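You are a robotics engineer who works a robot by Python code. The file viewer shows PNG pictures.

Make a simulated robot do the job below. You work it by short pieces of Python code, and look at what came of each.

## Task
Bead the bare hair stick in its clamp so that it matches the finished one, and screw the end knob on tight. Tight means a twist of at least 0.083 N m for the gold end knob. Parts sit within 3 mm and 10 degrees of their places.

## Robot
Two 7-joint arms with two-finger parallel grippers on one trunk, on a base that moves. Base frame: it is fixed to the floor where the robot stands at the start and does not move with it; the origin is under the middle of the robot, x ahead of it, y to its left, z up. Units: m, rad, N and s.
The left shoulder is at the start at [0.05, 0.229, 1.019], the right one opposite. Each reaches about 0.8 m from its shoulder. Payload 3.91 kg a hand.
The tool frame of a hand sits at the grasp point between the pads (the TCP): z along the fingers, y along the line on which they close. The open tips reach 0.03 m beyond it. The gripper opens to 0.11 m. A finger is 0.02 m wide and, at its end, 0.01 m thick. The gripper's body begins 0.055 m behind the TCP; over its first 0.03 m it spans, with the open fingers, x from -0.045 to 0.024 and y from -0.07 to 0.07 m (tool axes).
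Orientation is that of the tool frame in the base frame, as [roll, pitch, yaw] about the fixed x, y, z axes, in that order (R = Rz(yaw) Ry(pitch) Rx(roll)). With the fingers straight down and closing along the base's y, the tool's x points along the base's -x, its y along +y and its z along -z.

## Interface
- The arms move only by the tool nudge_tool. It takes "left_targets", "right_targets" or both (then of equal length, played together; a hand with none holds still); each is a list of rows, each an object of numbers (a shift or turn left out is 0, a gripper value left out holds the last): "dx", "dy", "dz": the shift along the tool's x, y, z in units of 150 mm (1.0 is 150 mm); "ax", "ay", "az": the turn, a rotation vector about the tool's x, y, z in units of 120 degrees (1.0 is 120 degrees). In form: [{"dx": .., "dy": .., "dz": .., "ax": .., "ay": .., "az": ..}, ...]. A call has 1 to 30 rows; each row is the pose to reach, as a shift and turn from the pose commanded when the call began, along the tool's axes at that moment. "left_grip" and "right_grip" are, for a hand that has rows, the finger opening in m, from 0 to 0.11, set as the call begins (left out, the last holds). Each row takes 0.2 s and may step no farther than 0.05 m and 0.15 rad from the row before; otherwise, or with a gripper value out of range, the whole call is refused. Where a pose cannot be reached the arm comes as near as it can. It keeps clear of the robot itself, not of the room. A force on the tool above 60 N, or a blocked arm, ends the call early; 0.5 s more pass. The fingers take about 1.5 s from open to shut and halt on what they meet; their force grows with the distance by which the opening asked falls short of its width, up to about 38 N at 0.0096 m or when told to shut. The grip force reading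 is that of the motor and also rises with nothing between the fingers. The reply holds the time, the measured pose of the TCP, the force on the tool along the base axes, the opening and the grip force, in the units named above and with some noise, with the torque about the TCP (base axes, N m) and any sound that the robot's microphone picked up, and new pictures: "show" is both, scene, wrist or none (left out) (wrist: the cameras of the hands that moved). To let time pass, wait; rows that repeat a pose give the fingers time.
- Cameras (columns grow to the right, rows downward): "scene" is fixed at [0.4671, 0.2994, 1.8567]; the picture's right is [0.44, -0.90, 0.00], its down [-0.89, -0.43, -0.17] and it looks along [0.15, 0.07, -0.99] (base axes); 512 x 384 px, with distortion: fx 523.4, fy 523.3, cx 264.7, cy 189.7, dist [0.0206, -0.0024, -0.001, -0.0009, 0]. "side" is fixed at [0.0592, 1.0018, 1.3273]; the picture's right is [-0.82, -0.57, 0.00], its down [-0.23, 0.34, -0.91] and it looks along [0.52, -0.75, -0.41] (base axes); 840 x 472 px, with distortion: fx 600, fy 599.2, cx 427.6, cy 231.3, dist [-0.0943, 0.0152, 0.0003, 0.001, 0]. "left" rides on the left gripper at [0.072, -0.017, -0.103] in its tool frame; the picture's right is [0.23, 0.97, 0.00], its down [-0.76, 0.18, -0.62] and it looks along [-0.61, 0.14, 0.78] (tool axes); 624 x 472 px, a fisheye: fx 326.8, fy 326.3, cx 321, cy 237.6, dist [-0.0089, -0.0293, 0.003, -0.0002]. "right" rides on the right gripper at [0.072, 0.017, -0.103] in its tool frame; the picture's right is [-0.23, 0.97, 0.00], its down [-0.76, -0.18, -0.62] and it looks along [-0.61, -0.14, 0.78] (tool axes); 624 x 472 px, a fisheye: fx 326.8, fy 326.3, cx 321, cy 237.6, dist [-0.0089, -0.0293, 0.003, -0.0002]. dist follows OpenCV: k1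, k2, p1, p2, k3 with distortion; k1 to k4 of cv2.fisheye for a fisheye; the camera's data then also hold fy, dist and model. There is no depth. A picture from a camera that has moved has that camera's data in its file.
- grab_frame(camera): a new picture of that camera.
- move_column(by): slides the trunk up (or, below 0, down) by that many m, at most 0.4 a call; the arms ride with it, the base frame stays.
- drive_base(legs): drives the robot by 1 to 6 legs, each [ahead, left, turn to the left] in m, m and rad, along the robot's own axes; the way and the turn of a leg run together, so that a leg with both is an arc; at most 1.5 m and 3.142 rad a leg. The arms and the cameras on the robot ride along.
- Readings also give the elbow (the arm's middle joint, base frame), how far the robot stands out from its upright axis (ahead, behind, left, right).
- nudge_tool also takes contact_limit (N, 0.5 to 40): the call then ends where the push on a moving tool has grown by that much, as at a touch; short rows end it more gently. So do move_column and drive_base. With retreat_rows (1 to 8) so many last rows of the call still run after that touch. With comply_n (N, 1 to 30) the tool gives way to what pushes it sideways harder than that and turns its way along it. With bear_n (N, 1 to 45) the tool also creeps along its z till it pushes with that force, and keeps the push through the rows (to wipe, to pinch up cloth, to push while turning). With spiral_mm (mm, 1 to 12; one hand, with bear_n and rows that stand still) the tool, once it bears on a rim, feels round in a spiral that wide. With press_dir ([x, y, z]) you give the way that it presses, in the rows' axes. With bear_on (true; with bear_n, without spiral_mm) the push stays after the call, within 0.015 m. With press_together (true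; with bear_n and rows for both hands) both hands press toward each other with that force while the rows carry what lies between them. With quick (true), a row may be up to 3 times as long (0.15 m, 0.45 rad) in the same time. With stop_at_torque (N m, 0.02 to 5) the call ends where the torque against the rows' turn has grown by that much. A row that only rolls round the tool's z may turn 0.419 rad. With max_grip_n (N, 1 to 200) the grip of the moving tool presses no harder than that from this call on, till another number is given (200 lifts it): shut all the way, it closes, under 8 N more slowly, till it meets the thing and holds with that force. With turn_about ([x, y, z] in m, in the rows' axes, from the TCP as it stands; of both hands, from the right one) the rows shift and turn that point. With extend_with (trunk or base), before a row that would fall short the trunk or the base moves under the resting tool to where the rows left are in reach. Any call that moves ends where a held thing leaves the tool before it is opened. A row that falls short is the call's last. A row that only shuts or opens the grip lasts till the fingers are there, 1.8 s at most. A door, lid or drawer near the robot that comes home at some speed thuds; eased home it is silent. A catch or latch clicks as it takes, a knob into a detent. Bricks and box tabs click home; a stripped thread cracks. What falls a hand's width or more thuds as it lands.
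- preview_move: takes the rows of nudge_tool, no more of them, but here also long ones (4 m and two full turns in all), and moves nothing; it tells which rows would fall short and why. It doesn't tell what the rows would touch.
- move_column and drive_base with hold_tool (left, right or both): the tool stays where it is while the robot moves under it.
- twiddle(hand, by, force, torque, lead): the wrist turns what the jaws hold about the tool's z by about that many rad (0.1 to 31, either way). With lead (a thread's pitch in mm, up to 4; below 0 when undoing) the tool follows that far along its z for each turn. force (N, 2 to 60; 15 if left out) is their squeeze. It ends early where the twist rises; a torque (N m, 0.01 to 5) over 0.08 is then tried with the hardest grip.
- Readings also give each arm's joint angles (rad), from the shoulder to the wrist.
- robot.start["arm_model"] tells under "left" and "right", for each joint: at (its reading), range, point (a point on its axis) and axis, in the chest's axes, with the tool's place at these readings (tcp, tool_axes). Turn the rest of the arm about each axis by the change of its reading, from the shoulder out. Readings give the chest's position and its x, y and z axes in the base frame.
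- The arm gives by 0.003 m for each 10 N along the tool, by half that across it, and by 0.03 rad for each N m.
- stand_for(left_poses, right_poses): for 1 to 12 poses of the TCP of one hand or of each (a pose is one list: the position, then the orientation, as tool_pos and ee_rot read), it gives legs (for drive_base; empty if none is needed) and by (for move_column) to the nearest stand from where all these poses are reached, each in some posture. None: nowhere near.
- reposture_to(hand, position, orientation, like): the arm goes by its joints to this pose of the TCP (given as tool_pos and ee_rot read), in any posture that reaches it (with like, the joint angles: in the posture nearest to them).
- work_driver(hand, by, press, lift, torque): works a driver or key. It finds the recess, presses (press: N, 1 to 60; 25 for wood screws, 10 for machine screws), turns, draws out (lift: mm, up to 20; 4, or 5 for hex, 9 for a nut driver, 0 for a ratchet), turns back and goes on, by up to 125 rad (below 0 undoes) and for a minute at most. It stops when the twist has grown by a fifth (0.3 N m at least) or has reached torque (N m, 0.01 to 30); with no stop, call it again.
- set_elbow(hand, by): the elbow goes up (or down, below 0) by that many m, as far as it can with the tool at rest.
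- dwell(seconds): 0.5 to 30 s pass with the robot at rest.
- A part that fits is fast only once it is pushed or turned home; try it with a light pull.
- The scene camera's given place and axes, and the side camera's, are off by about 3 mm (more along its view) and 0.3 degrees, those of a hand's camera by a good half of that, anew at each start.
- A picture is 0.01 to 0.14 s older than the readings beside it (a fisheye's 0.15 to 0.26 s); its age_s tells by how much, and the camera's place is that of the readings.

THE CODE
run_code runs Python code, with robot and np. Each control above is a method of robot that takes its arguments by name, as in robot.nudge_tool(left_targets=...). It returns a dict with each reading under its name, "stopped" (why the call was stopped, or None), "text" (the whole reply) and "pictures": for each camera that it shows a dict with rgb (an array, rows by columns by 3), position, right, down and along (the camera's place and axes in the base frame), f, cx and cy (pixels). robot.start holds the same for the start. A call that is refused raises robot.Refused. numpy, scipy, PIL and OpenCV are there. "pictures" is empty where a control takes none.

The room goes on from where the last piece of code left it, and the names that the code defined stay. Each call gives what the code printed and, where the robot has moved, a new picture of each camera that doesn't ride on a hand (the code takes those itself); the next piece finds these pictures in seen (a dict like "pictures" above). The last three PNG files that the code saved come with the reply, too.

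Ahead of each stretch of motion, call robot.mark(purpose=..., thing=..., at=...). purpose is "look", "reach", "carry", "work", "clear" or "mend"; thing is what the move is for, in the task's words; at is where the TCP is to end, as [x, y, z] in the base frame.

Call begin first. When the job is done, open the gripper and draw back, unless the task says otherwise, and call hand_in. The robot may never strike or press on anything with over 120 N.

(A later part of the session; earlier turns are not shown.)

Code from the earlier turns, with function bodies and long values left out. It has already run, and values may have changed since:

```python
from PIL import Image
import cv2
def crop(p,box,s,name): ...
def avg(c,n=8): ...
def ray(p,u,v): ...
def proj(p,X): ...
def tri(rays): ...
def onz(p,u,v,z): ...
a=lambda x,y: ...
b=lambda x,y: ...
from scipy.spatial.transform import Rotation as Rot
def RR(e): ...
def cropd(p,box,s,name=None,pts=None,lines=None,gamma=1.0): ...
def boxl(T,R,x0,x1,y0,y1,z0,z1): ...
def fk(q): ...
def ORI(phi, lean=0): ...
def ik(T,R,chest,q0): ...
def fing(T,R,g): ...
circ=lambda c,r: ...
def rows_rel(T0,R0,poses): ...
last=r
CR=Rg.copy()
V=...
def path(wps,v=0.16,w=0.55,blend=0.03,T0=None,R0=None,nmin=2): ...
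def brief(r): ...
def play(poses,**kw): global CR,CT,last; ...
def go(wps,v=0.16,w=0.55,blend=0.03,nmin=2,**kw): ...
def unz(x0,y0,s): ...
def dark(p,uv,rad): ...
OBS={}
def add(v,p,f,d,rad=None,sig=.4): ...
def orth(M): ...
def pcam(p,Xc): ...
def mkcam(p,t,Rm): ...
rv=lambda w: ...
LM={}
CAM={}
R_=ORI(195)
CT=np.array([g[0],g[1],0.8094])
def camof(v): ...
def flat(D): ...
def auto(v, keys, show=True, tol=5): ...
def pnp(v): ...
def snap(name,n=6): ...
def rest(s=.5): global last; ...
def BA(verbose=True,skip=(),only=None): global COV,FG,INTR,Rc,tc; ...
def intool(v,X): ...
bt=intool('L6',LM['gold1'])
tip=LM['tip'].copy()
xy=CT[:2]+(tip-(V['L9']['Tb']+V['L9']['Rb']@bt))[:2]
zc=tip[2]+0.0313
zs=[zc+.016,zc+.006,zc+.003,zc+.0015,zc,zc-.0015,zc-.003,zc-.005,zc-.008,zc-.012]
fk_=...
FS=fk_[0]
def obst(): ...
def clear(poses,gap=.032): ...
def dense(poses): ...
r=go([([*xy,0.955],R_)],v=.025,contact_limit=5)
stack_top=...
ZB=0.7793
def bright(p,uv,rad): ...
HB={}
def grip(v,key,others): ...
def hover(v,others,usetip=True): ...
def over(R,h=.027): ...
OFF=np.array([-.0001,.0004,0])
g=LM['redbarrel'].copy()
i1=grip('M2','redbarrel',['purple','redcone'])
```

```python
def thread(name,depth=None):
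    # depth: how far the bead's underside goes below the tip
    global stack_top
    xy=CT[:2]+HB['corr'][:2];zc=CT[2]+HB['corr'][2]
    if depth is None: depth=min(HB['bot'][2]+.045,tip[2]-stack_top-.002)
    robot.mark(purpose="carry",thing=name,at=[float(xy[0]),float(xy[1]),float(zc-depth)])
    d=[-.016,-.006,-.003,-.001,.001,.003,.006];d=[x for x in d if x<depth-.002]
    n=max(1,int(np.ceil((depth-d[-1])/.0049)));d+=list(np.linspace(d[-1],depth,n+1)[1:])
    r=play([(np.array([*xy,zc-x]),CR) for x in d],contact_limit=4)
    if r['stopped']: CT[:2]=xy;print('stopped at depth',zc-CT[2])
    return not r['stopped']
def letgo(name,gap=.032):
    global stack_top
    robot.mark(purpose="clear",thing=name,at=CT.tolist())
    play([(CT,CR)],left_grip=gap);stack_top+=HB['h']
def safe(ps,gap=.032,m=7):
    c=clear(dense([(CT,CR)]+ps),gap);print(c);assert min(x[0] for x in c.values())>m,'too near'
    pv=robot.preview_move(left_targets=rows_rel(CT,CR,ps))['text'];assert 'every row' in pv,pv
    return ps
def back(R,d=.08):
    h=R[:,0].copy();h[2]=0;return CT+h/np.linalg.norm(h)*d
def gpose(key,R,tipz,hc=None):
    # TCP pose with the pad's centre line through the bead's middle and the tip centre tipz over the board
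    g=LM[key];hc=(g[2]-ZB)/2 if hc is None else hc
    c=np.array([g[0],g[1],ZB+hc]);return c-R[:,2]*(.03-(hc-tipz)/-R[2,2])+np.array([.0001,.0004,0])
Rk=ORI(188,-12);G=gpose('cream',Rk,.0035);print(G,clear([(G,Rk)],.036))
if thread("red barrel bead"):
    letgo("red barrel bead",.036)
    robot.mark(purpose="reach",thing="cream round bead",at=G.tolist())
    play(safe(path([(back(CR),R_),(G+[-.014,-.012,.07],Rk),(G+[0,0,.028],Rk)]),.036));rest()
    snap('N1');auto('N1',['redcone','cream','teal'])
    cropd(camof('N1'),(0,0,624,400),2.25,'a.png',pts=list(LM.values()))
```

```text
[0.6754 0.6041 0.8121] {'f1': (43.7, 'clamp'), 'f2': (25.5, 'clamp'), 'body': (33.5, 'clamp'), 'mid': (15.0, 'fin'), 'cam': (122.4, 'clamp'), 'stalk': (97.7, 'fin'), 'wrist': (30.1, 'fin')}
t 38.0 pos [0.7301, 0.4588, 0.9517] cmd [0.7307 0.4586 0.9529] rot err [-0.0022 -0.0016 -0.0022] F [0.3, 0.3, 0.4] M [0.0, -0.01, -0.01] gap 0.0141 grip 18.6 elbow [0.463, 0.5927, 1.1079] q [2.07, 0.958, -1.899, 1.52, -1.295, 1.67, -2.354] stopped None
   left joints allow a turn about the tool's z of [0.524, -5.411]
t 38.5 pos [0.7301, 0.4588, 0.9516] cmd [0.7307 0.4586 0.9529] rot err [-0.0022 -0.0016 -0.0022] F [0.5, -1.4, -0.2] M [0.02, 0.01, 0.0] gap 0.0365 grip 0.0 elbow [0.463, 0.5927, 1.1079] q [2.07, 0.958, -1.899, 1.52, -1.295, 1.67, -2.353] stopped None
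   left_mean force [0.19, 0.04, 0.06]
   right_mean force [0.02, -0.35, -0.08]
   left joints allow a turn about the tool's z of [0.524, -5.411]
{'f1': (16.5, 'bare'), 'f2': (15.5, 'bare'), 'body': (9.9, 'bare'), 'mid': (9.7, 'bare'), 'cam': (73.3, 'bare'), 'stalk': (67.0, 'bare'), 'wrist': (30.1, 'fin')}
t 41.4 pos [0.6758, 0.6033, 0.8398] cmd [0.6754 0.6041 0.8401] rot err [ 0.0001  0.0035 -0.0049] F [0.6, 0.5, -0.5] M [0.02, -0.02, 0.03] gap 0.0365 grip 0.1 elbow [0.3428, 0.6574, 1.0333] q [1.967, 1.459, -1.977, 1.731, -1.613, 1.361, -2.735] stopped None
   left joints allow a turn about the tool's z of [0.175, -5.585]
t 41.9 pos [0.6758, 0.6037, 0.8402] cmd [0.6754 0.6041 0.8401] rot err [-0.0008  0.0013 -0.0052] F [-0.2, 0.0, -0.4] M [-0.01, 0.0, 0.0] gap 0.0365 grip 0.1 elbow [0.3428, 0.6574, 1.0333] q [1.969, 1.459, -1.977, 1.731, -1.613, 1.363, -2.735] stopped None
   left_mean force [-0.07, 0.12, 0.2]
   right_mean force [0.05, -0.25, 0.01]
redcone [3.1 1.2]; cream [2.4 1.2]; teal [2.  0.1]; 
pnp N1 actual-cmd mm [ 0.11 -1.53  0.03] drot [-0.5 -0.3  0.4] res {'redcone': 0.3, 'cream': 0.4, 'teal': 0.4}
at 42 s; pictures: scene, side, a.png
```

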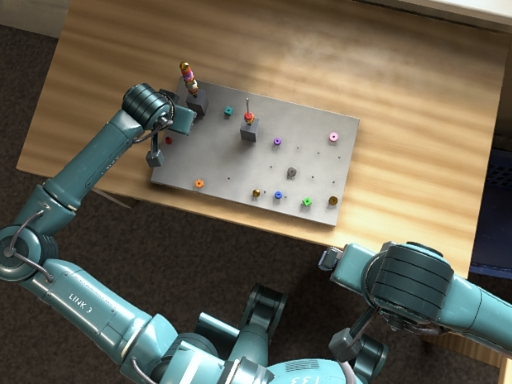

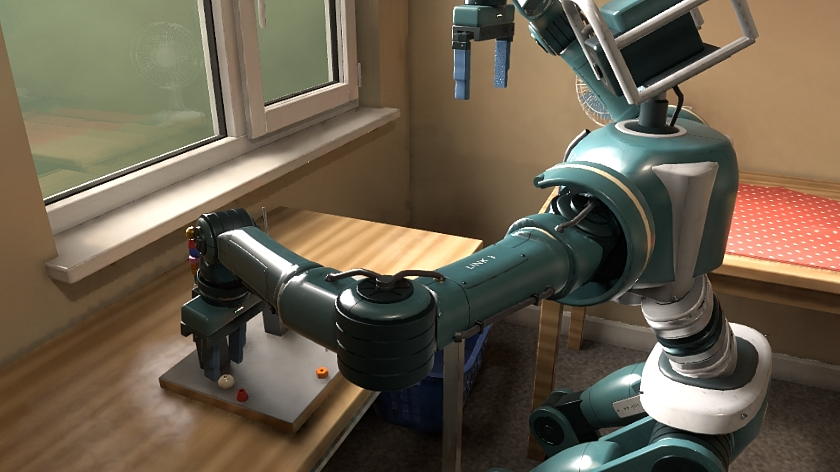

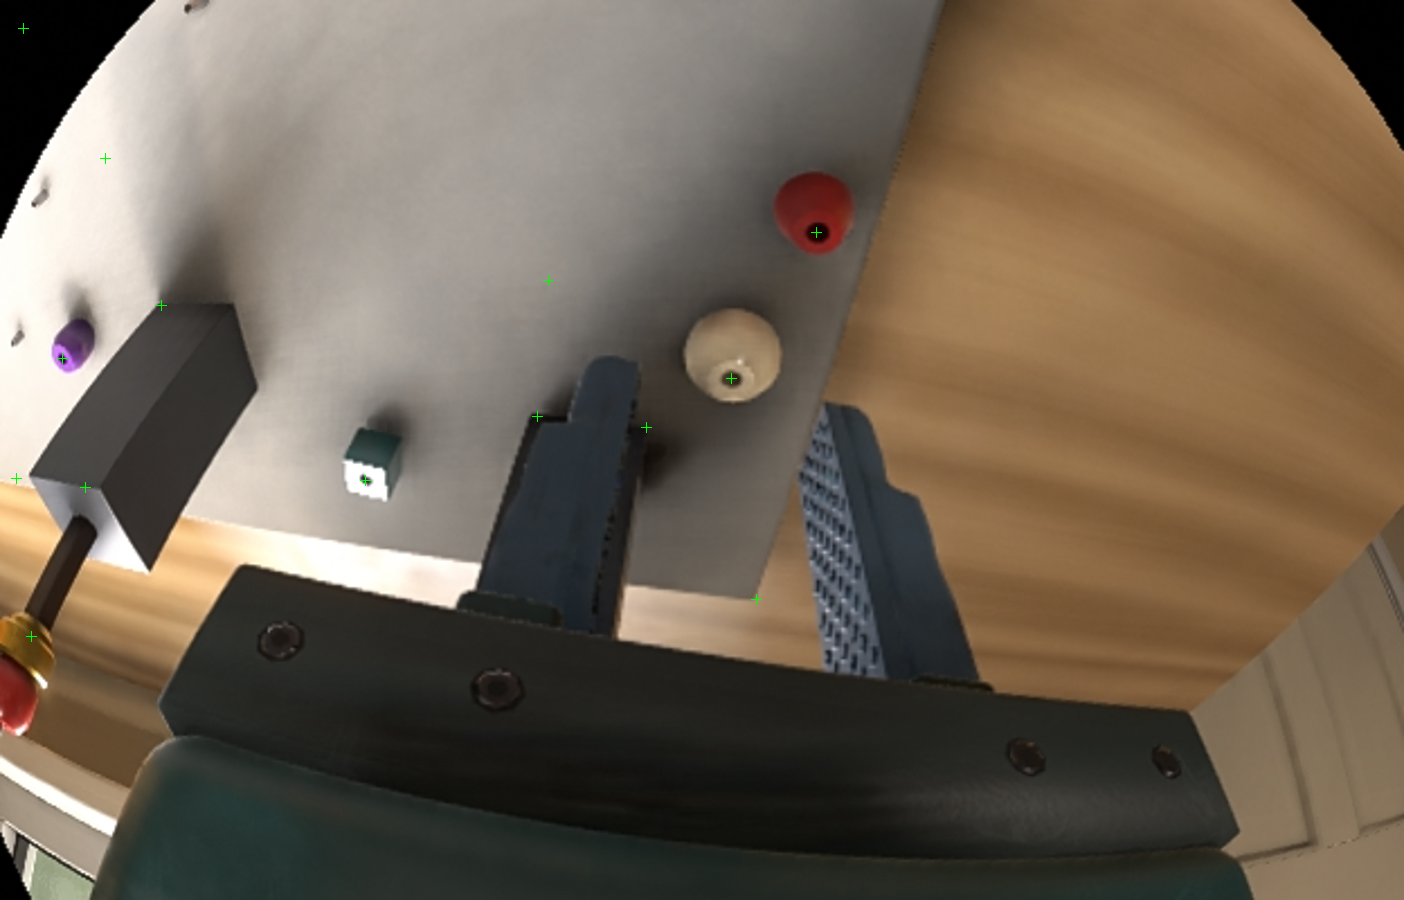

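```python
auto('N1',['purple'])
def fine(v,key,G):
    c=camof(v);x=onz(c,*OBS[(v,key)][0],LM[key][2]);d=(x-LM[key])-(V[v]['Tb']-V[v]['CT'])-np.array([.0001,.0004,0]);print('fine mm',d*1e3);return G+d
G2=fine('N1','cream',G)
go([(G2+[0,0,.012],Rk),(G2,Rk)],v=.07,blend=.005,left_grip=.033)
i1=grip('N2','cream',['purple','redcone','teal'])
if last['left_finger_gap']>.017:
    robot.mark(purpose="carry",thing="cream round bead",at=[float(tip[0]),float(tip[1]),0.955])
    Rt=ORI(195,-12);H=over(Rt)
    play(safe(path([(CT+[0,0,.04],Rk),([.668,.58,.93],Rk),([.675,.5,1.06],Rt),(H,Rt)]),.022))
    i2=hover('N3',['orange','purple','pink','teal','redcone'])
    Image.fromarray(np.hstack([i1,i2])).save('a.png')
    cropd(camof('N3'),(0,0,624,400),2.25,'b.png',pts=list(LM.values()))
```

```text
purple [-0.3  0. ]; 
pnp N1 actual-cmd mm [ 0.18 -1.51 -0.08] drot [-0.3 -0.3  0.6] res {'redcone': 0.2, 'cream': 0.4, 'teal': 0.4, 'purple': 0.2}
fine mm [-0.0595  1.0903  0.0802]
t 43.0 pos [0.6757, 0.6046, 0.8123] cmd [0.6753 0.6052 0.8122] rot err [ 0.0004  0.0015 -0.0049] F [-0.1, 0.8, 0.4] M [0.03, 0.02, 0.0] gap 0.0332 grip 0.1 elbow [0.341, 0.6559, 1.0259] q [1.909, 1.459, -2.0, 1.728, -1.632, 1.283, -2.731] stopped None
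   left joints allow a turn about the tool's z of [0.175, -5.585]
t 44.5 pos [0.6757, 0.6045, 0.8123] cmd [0.6753 0.6052 0.8122] rot err [ 0.0004  0.0015 -0.0049] F [-0.8, 0.0, 0.0] M [-0.03, 0.02, 0.01] gap 0.0195 grip 18.8 elbow [0.341, 0.6559, 1.0259] q [1.909, 1.459, -2.0, 1.728, -1.632, 1.283, -2.731] stopped None
   left_mean force [0.37, -0.08, 0.39]
   right_mean force [-0.32, 0.25, -0.19]
   left joints allow a turn about the tool's z of [0.175, -5.585]
purple [0.8 0.3]; redcone [2.3 1.8]; teal [1.8 0.4]; 
pnp N2 actual-cmd mm [-0.2  -1.33  0.08] drot [-0.3 -0.3  0.5] res {'purple': 0.2, 'redcone': 0.2, 'teal': 0.3}
hole px [319.4078 207.8426] moved mm [0.5393 0.239  0.    ]
{'key': 'cream', 'u': array([319.4078, 207.8426]), 'top': array([-0.0025,  0.    ,  0.0159]), 'bot': array([ 0.0012, -0.    ,  0.0335]), 'h': np.float64(0.018004524647274422), 'corr': array([-0.0003, -0.0001, -0.0268])}
{'f1': (31.5, 'bare'), 'f2': (25.4, 'clamp'), 'body': (33.4, 'clamp'), 'mid': (14.2, 'fin'), 'cam': (122.3, 'clamp'), 'stalk': (97.7, 'fin'), 'wrist': (30.5, 'fin')}
t 47.5 pos [0.726, 0.4578, 1.059] cmd [0.7256 0.4571 1.0577] rot err [0.0004 0.0047 0.0001] F [1.0, -0.1, 0.3] M [0.02, -0.01, 0.0] gap 0.0194 grip 18.1 elbow [0.4459, 0.5897, 1.1393] q [2.25, 0.949, -1.808, 1.534, -1.347, 1.768, -2.323] stopped None
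   left joints allow a turn about the tool's z of [0.698, -5.411]
t 48.0 pos [0.7258, 0.4578, 1.059] cmd [0.7256 0.4571 1.0577] rot err [0.0009 0.0028 0.0001] F [-0.4, -0.5, -1.5] M [-0.02, 0.02, -0.02] gap 0.0194 grip 18.1 elbow [0.4459, 0.5897, 1.1393] q [2.251, 0.951, -1.808, 1.534, -1.347, 1.768, -2.323] stopped None
   left_mean force [-0.14, 0.18, -0.07]
   right_mean force [-0.45, 0.32, -0.28]
orange [nan nan]; purple [-0.5 -0.2]; pink [-0.3 -0.1]; teal [-0.2 -0.4]; redcone [ 0.1 -0.5]; 
pnp N3 actual-cmd mm [0.22 0.55 0.33] drot [ 0.3 -0.2 -0.4] res {'purple': 0.2, 'pink': 0.1, 'teal': 0.1, 'redcone': 0.3}
tip px off [-0.0416  0.1821]
pnp N3 actual-cmd mm [0.17 0.54 0.26] drot [ 0.4 -0.4 -0.4] res {'purple': 0.2, 'pink': 0.0, 'teal': 0.1, 'redcone': 0.3, 'tip': 0.0}
hole px change [-0.0992 -0.2776]
bottom to tip mm [  0.0128  -0.9822 -27.2527] top-bot [ 0.0223 -0.0232 18.0045]
at 48 s; pictures: scene, side, a.png, b.png
```

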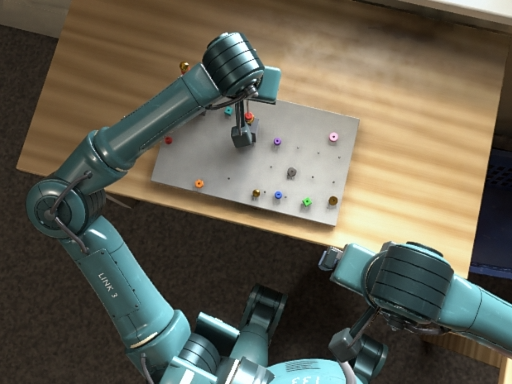

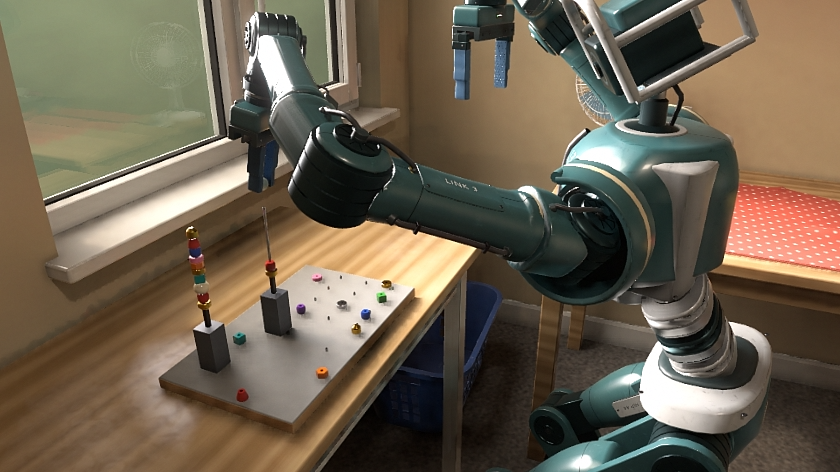

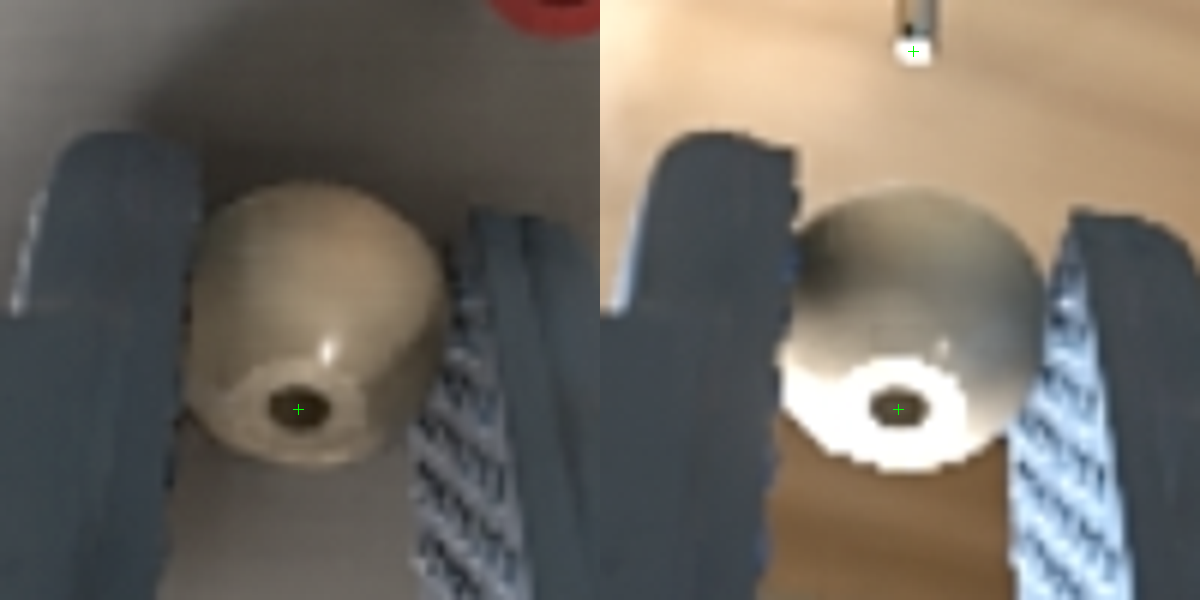

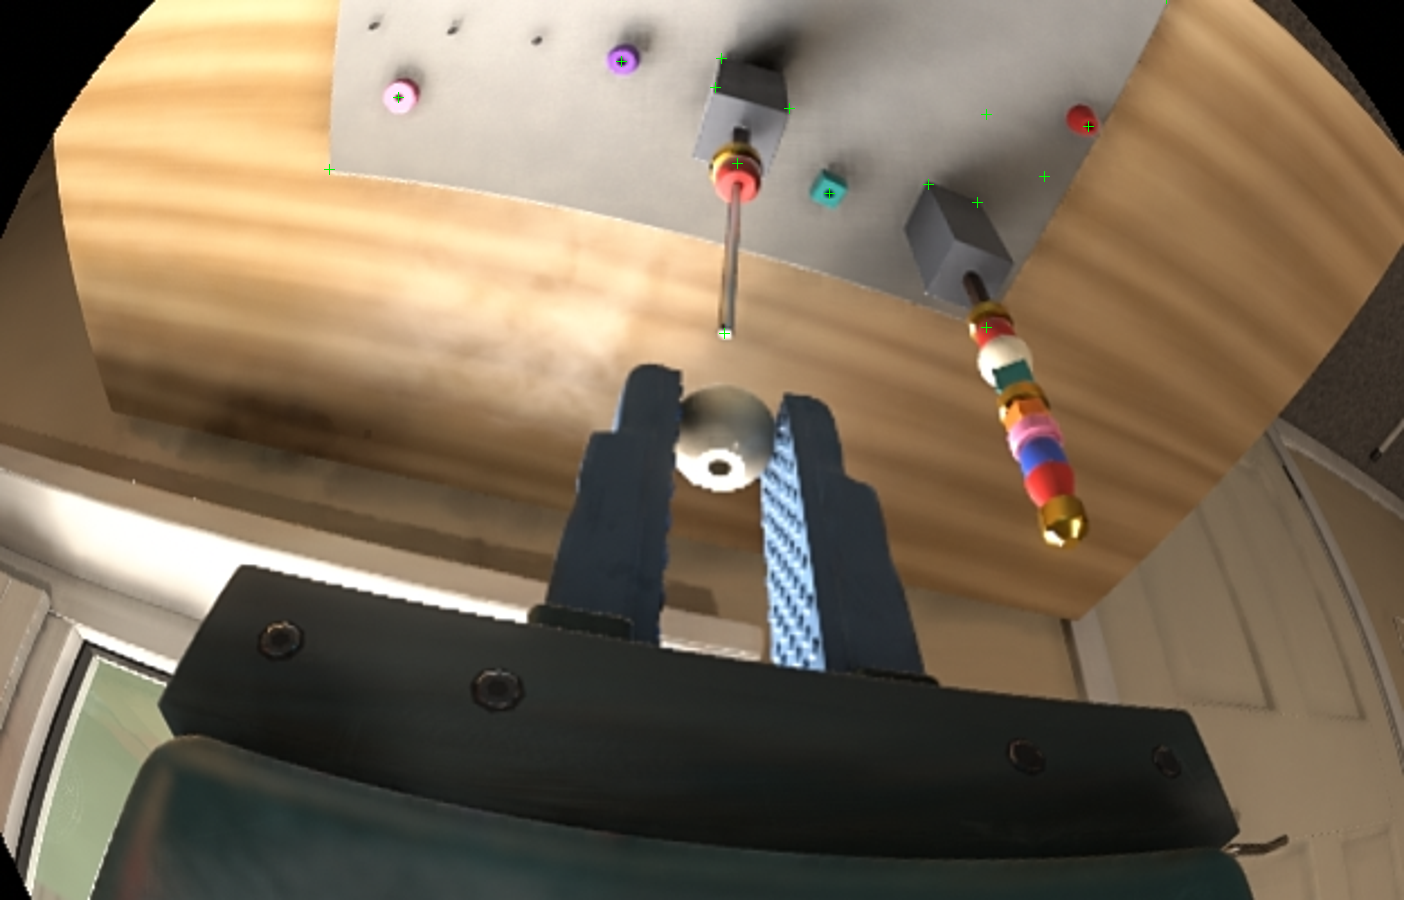

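```python
HB['corr'][0]+=.00025
if thread("cream round bead"):
    letgo("cream round bead",.032)
def ortho(c,center,z,half=.016,n=400):
    # top view: picture up = +X, picture left = +Y
    s=np.linspace(half,-half,n);X,Y=np.meshgrid(s,s,indexing='ij')
    U=proj(c,np.column_stack([center[0]+X.ravel(),center[1]+Y.ravel(),np.full(n*n,z)])).reshape(n,n,2).astype(np.float32)
    return cv2.remap(c['rgb'],U[...,0],U[...,1],cv2.INTER_CUBIC)
t_=LM['teal'];o_=LM['orange']
Image.fromarray(np.vstack([np.hstack([ortho(camof(v),t_,t_[2]) for v in ('L9','M1','N1')]),np.hstack([ortho(camof(v),o_,o_[2]) for v in ('L2','L3','L6')])])).save('a.png')
for phi in (270,280,290):
    for l in (0,-2,-4):
        R=ORI(phi,l);G=gpose('teal',R,.004);print(phi,l,clear([(G+[0,0,z],R) for z in np.arange(0,.25,.01)],.028))
cropd(camof('N3'),(415,125,500,250),8,'b.png')
cropd(avg('left'),(200,40,560,340),3,'c.png')
```

```text
t 53.4 pos [0.7251, 0.4559, 0.9519] cmd [0.7259 0.4562 0.9519] rot err [0.0004 0.0047 0.0001] F [0.0, 0.1, -0.1] M [0.02, -0.01, 0.0] gap 0.0194 grip 18.3 elbow [0.439, 0.61, 1.1011] q [2.107, 1.056, -1.888, 1.733, -1.456, 1.555, -2.239] stopped None
   left joints allow a turn about the tool's z of [0.698, -5.236]
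t 53.9 pos [0.7251, 0.4548, 0.9531] cmd [0.7259 0.4562 0.9519] rot err [0.0004 0.0047 0.0001] F [0.2, -1.1, -0.1] M [0.02, -0.03, -0.01] gap 0.0325 grip 0.1 elbow [0.439, 0.61, 1.1011] q [2.108, 1.056, -1.888, 1.731, -1.456, 1.557, -2.241] stopped None
   left_mean force [-0.07, -0.17, -0.06]
   right_mean force [-0.21, -0.05, 0.03]
   left joints allow a turn about the tool's z of [0.698, -5.236]
270 0 {'f1': (33.2, 'clamp'), 'f2': (41.5, 'clamp'), 'body': (23.4, 'clamp'), 'mid': (5.0, 'fin'), 'cam': (11.4, 'bare'), 'stalk': (6.9, 'bare'), 'wrist': (7.3, 'fin')}
270 -2 {'f1': (31.8, 'clamp'), 'f2': (40.2, 'clamp'), 'body': (21.2, 'clamp'), 'mid': (7.8, 'fin'), 'cam': (11.5, 'bare'), 'stalk': (6.5, 'bare'), 'wrist': (5.7, 'bare')}
270 -4 {'f1': (29.3, 'clamp'), 'f2': (38.3, 'clamp'), 'body': (17.7, 'bare'), 'mid': (10.8, 'fin'), 'cam': (12.2, 'bare'), 'stalk': (6.4, 'bare'), 'wrist': (1.3, 'bare')}
280 0 {'f1': (31.5, 'clamp'), 'f2': (38.8, 'clamp'), 'body': (21.9, 'bare'), 'mid': (7.0, 'fin'), 'cam': (21.9, 'bare'), 'stalk': (17.1, 'bare'), 'wrist': (7.3, 'fin')}
280 -2 {'f1': (29.1, 'clamp'), 'f2': (38.7, 'clamp'), 'body': (17.5, 'bare'), 'mid': (9.9, 'fin'), 'cam': (22.5, 'bare'), 'stalk': (16.9, 'bare'), 'wrist': (6.0, 'bare')}
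280 -4 {'f1': (26.6, 'clamp'), 'f2': (38.6, 'clamp'), 'body': (12.9, 'bare'), 'mid': (12.8, 'fin'), 'cam': (23.6, 'bare'), 'stalk': (16.8, 'bare'), 'wrist': (2.1, 'bare')}
290 0 {'f1': (27.4, 'clamp'), 'f2': (36.1, 'clamp'), 'body': (15.4, 'bare'), 'mid': (7.1, 'fin'), 'cam': (32.2, 'bare'), 'stalk': (26.4, 'bare'), 'wrist': (7.3, 'fin')}
290 -2 {'f1': (25.2, 'clamp'), 'f2': (36.1, 'clamp'), 'body': (10.9, 'bare'), 'mid': (10.0, 'fin'), 'cam': (33.3, 'bare'), 'stalk': (26.3, 'bare'), 'wrist': (6.5, 'bare')}
290 -4 {'f1': (22.8, 'clamp'), 'f2': (35.9, 'clamp'), 'body': (6.4, 'bare'), 'mid': (12.9, 'fin'), 'cam': (34.6, 'bare'), 'stalk': (26.2, 'bare'), 'wrist': (3.1, 'bare')}
at 54 s; pictures: scene, side, a.png, b.png, c.png
```

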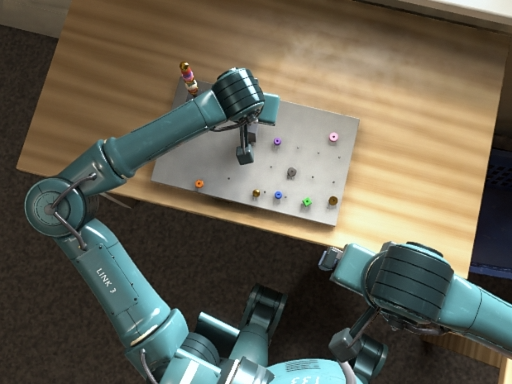

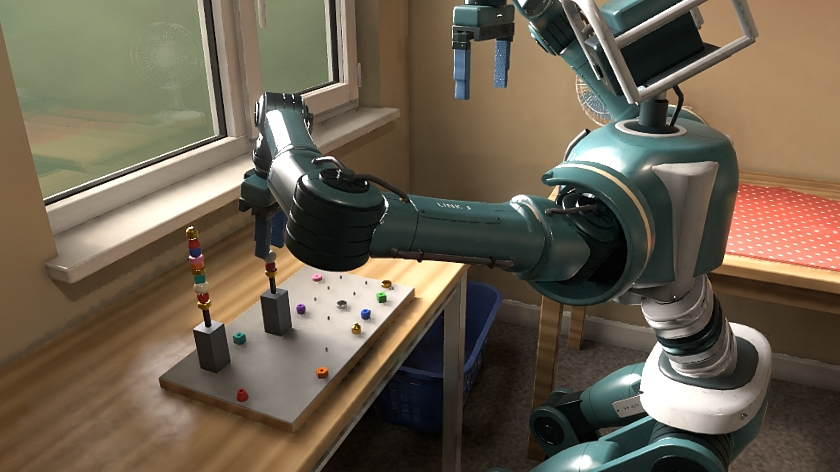

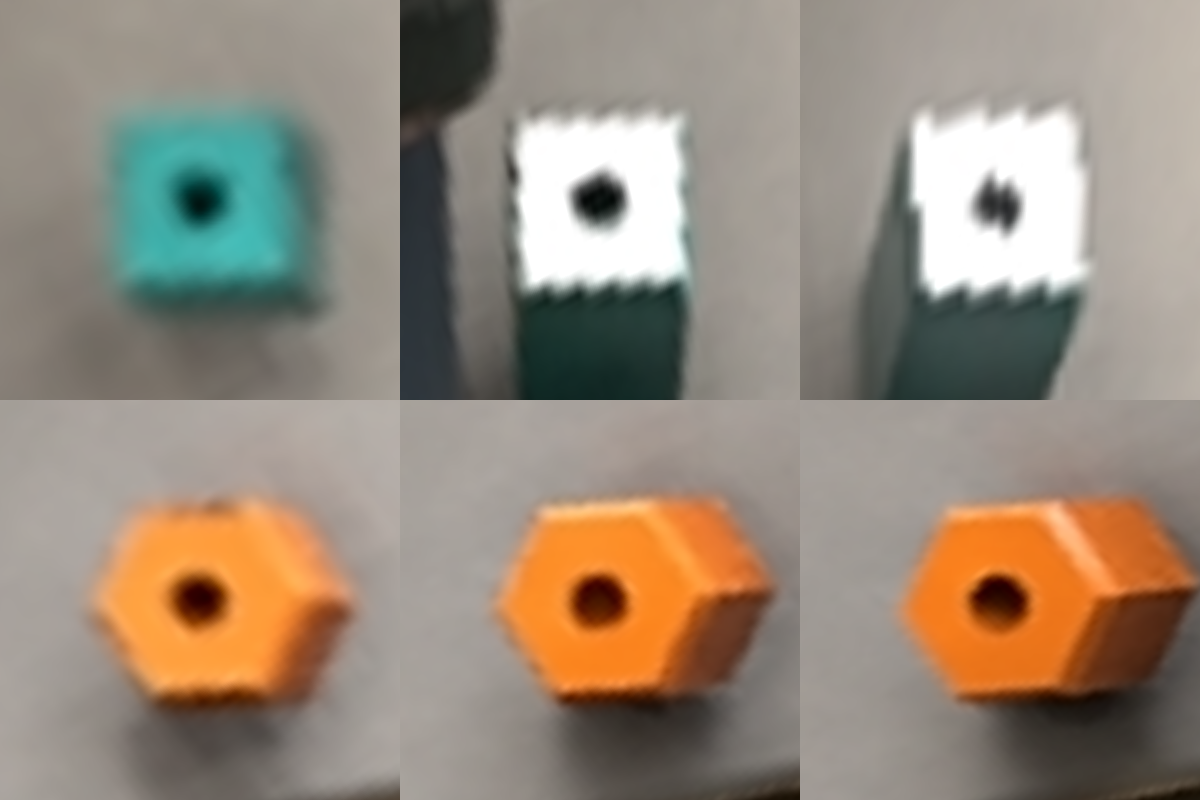

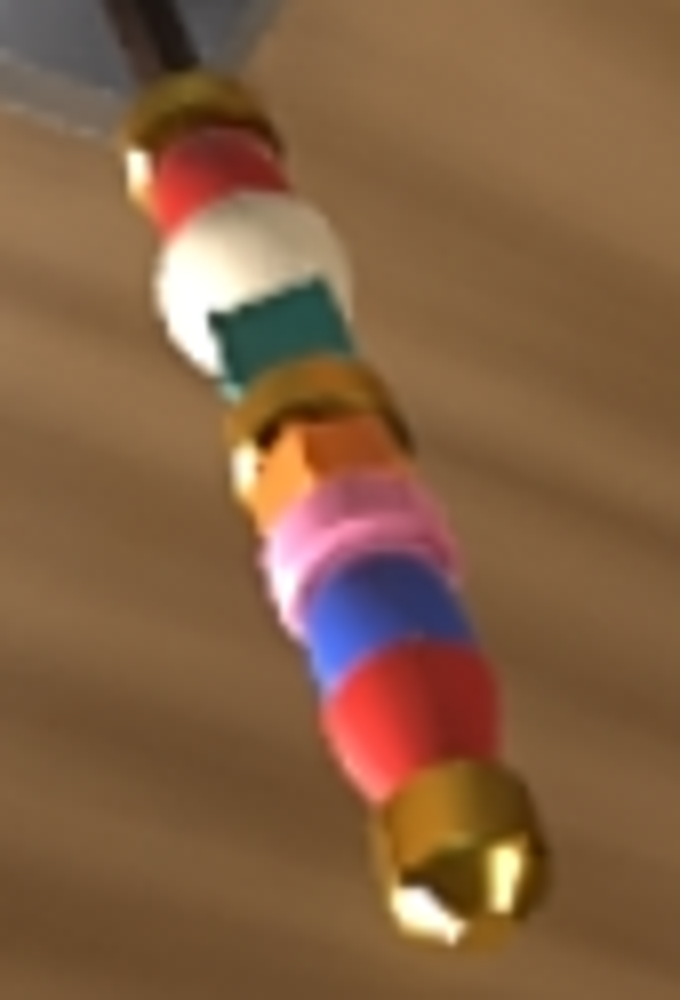

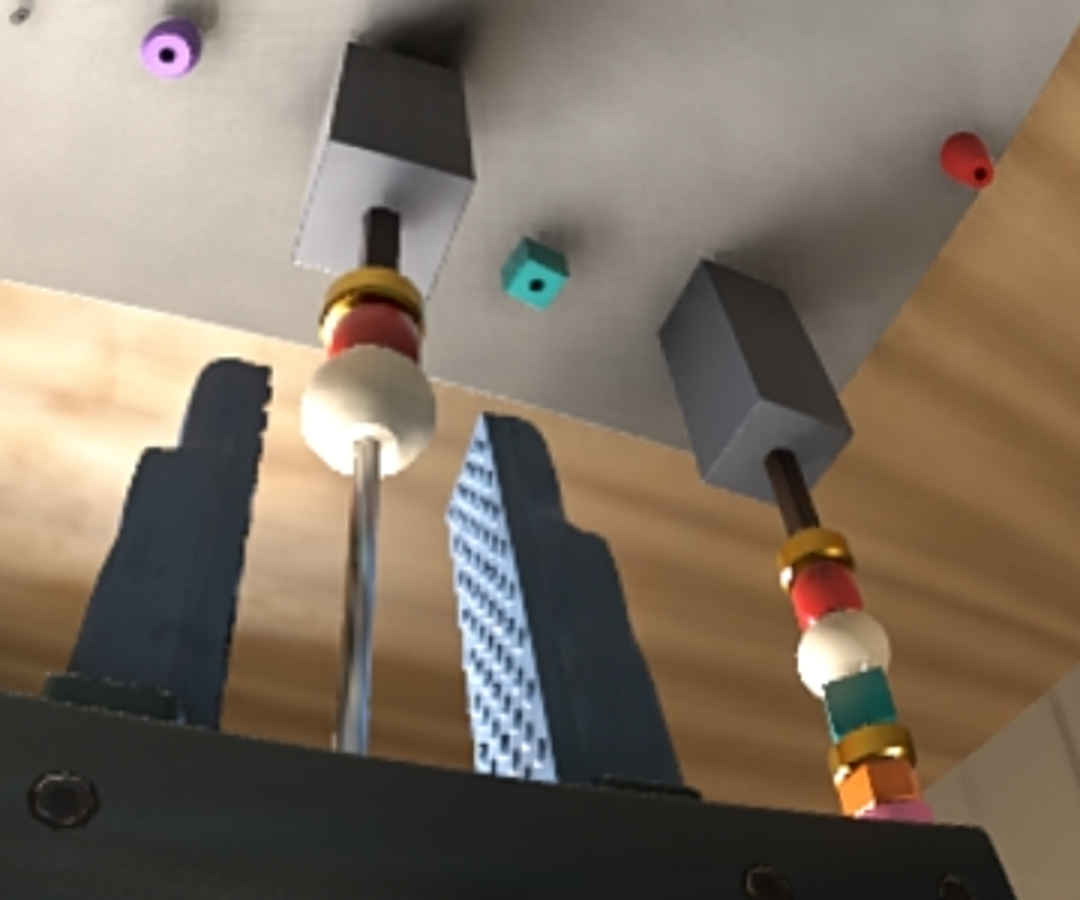

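```python
snap('N4');auto('N4',['purple','teal','redcone'])
c=camof('N4')
def prism(cen,z0,z1,n,af,yaw):
    r_=af/2/np.cos(np.pi/n);A=np.radians(yaw)+np.pi/n+np.arange(n+1)*2*np.pi/n
    P0=[[cen[0]+r_*np.cos(t),cen[1]+r_*np.sin(t),z0] for t in A]
    return [P0]+[[q,[q[0],q[1],z1]] for q in P0]
ims=[cropd(c,(450,205,520,320),9),cropd(c,(450,205,520,320),9,lines=prism(FS,.924,.938,4,.0135,56)+prism(FS,.946,.956,6,.0155,54))]
Image.fromarray(np.hstack(ims)).save('a.png')
Rc_=ORI(278,-1);G=gpose('teal',Rc_,.005);print(G)
ps=path([(CT+[0,0,.085],CR),([.745,.495,1.055],ORI(245,-4)),(G+[0,0,.19],Rc_),(G+[0,0,.028],Rc_)],w=.7)
print(len(ps),clear(dense([(CT,CR)]+ps)))
```

```text
purple [-0.5  0.2]; teal [-0.5 -0.1]; redcone [-0.1 -0. ]; 
pnp N4 actual-cmd mm [-0.43 -0.19  0.26] drot [ 0.2  0.  -0.1] res {'purple': 0.2, 'teal': 0.2, 'redcone': 0.2}
[0.7538 0.5195 0.8143]
21 {'f1': (6.5, 'bare'), 'f2': (7.6, 'bare'), 'body': (11.1, 'bare'), 'mid': (8.2, 'fin'), 'cam': (23.6, 'bare'), 'stalk': (23.8, 'bare'), 'wrist': (9.6, 'fin')}
at 54 s; pictures: a.png
```

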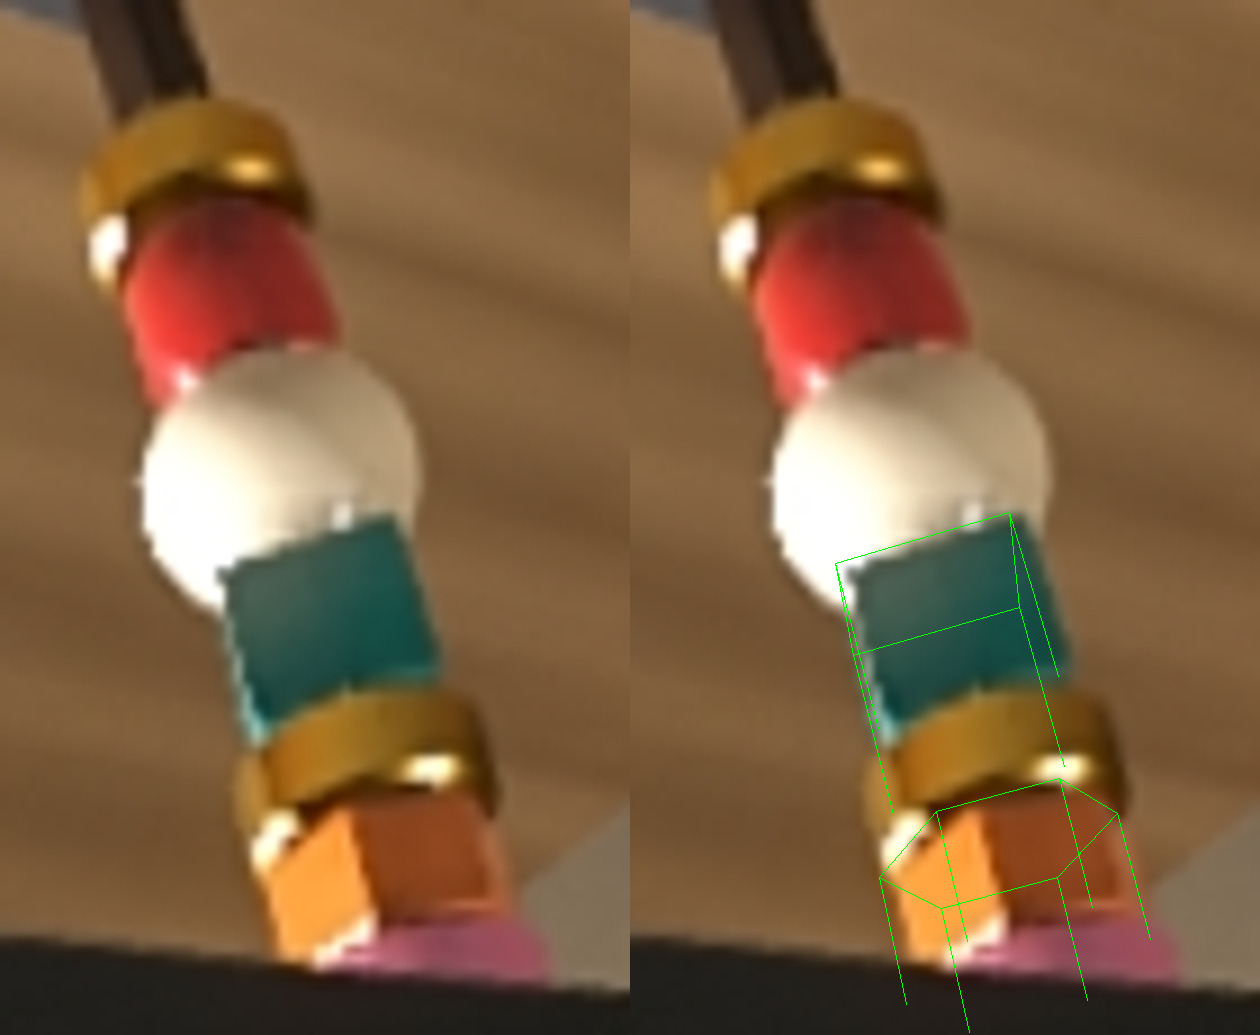

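```python
ps=safe(path([([.775,.472,.978],ORI(208,-8)),([.759,.515,.976],ORI(266,-2)),(G+[0,0,.135],Rc_),(G+[0,0,.04],Rc_)],w=.7,blend=.015),.032,m=6)
robot.mark(purpose="reach",thing="teal cube bead",at=G.tolist())
play(ps);rest()
snap('O1');auto('O1',['teal'])
cropd(camof('O1'),(0,0,624,400),2.25,'a.png',pts=list(LM.values()))
cropd(avg('side'),(160,150,320,360),5,'b.png',gamma=.7)
cropd(avg('scene'),(150,20,290,150),8,'c.png',gamma=.8)
```

```text
{'f1': (6.5, 'bare'), 'f2': (7.6, 'bare'), 'body': (11.1, 'bare'), 'mid': (8.2, 'fin'), 'cam': (29.0, 'bare'), 'stalk': (23.8, 'bare'), 'wrist': (9.6, 'fin')}
t 57.5 pos [0.7532, 0.5194, 0.8563] cmd [0.7538 0.5195 0.8543] rot err [0.005  0.0043 0.0002] F [0.5, -0.5, -0.4] M [-0.02, -0.01, -0.01] gap 0.0325 grip 0.1 elbow [0.4653, 0.5996, 1.0724] q [1.923, 0.988, -2.023, 1.395, -1.37, 1.468, -1.08] stopped None
   left joints allow a turn about the tool's z of [1.92, -4.189]
t 58.0 pos [0.7531, 0.5193, 0.8565] cmd [0.7538 0.5195 0.8543] rot err [0.003  0.0041 0.0002] F [0.4, 0.3, 0.2] M [0.01, -0.03, 0.02] gap 0.0325 grip 0.1 elbow [0.4653, 0.5996, 1.0724] q [1.925, 0.99, -2.023, 1.396, -1.37, 1.468, -1.08] stopped None
   left_mean force [0.59, -0.12, 0.19]
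   right_mean force [0.01, 0.13, -0.07]
teal [-2.1  1.7]; 
pnp O1 actual-cmd mm [-0.91 -1.27  0.56] drot [-0.2  0.1  0. ] res {'teal': 0.2}
at 58 s; pictures: scene, side, a.png, b.png, c.png
```

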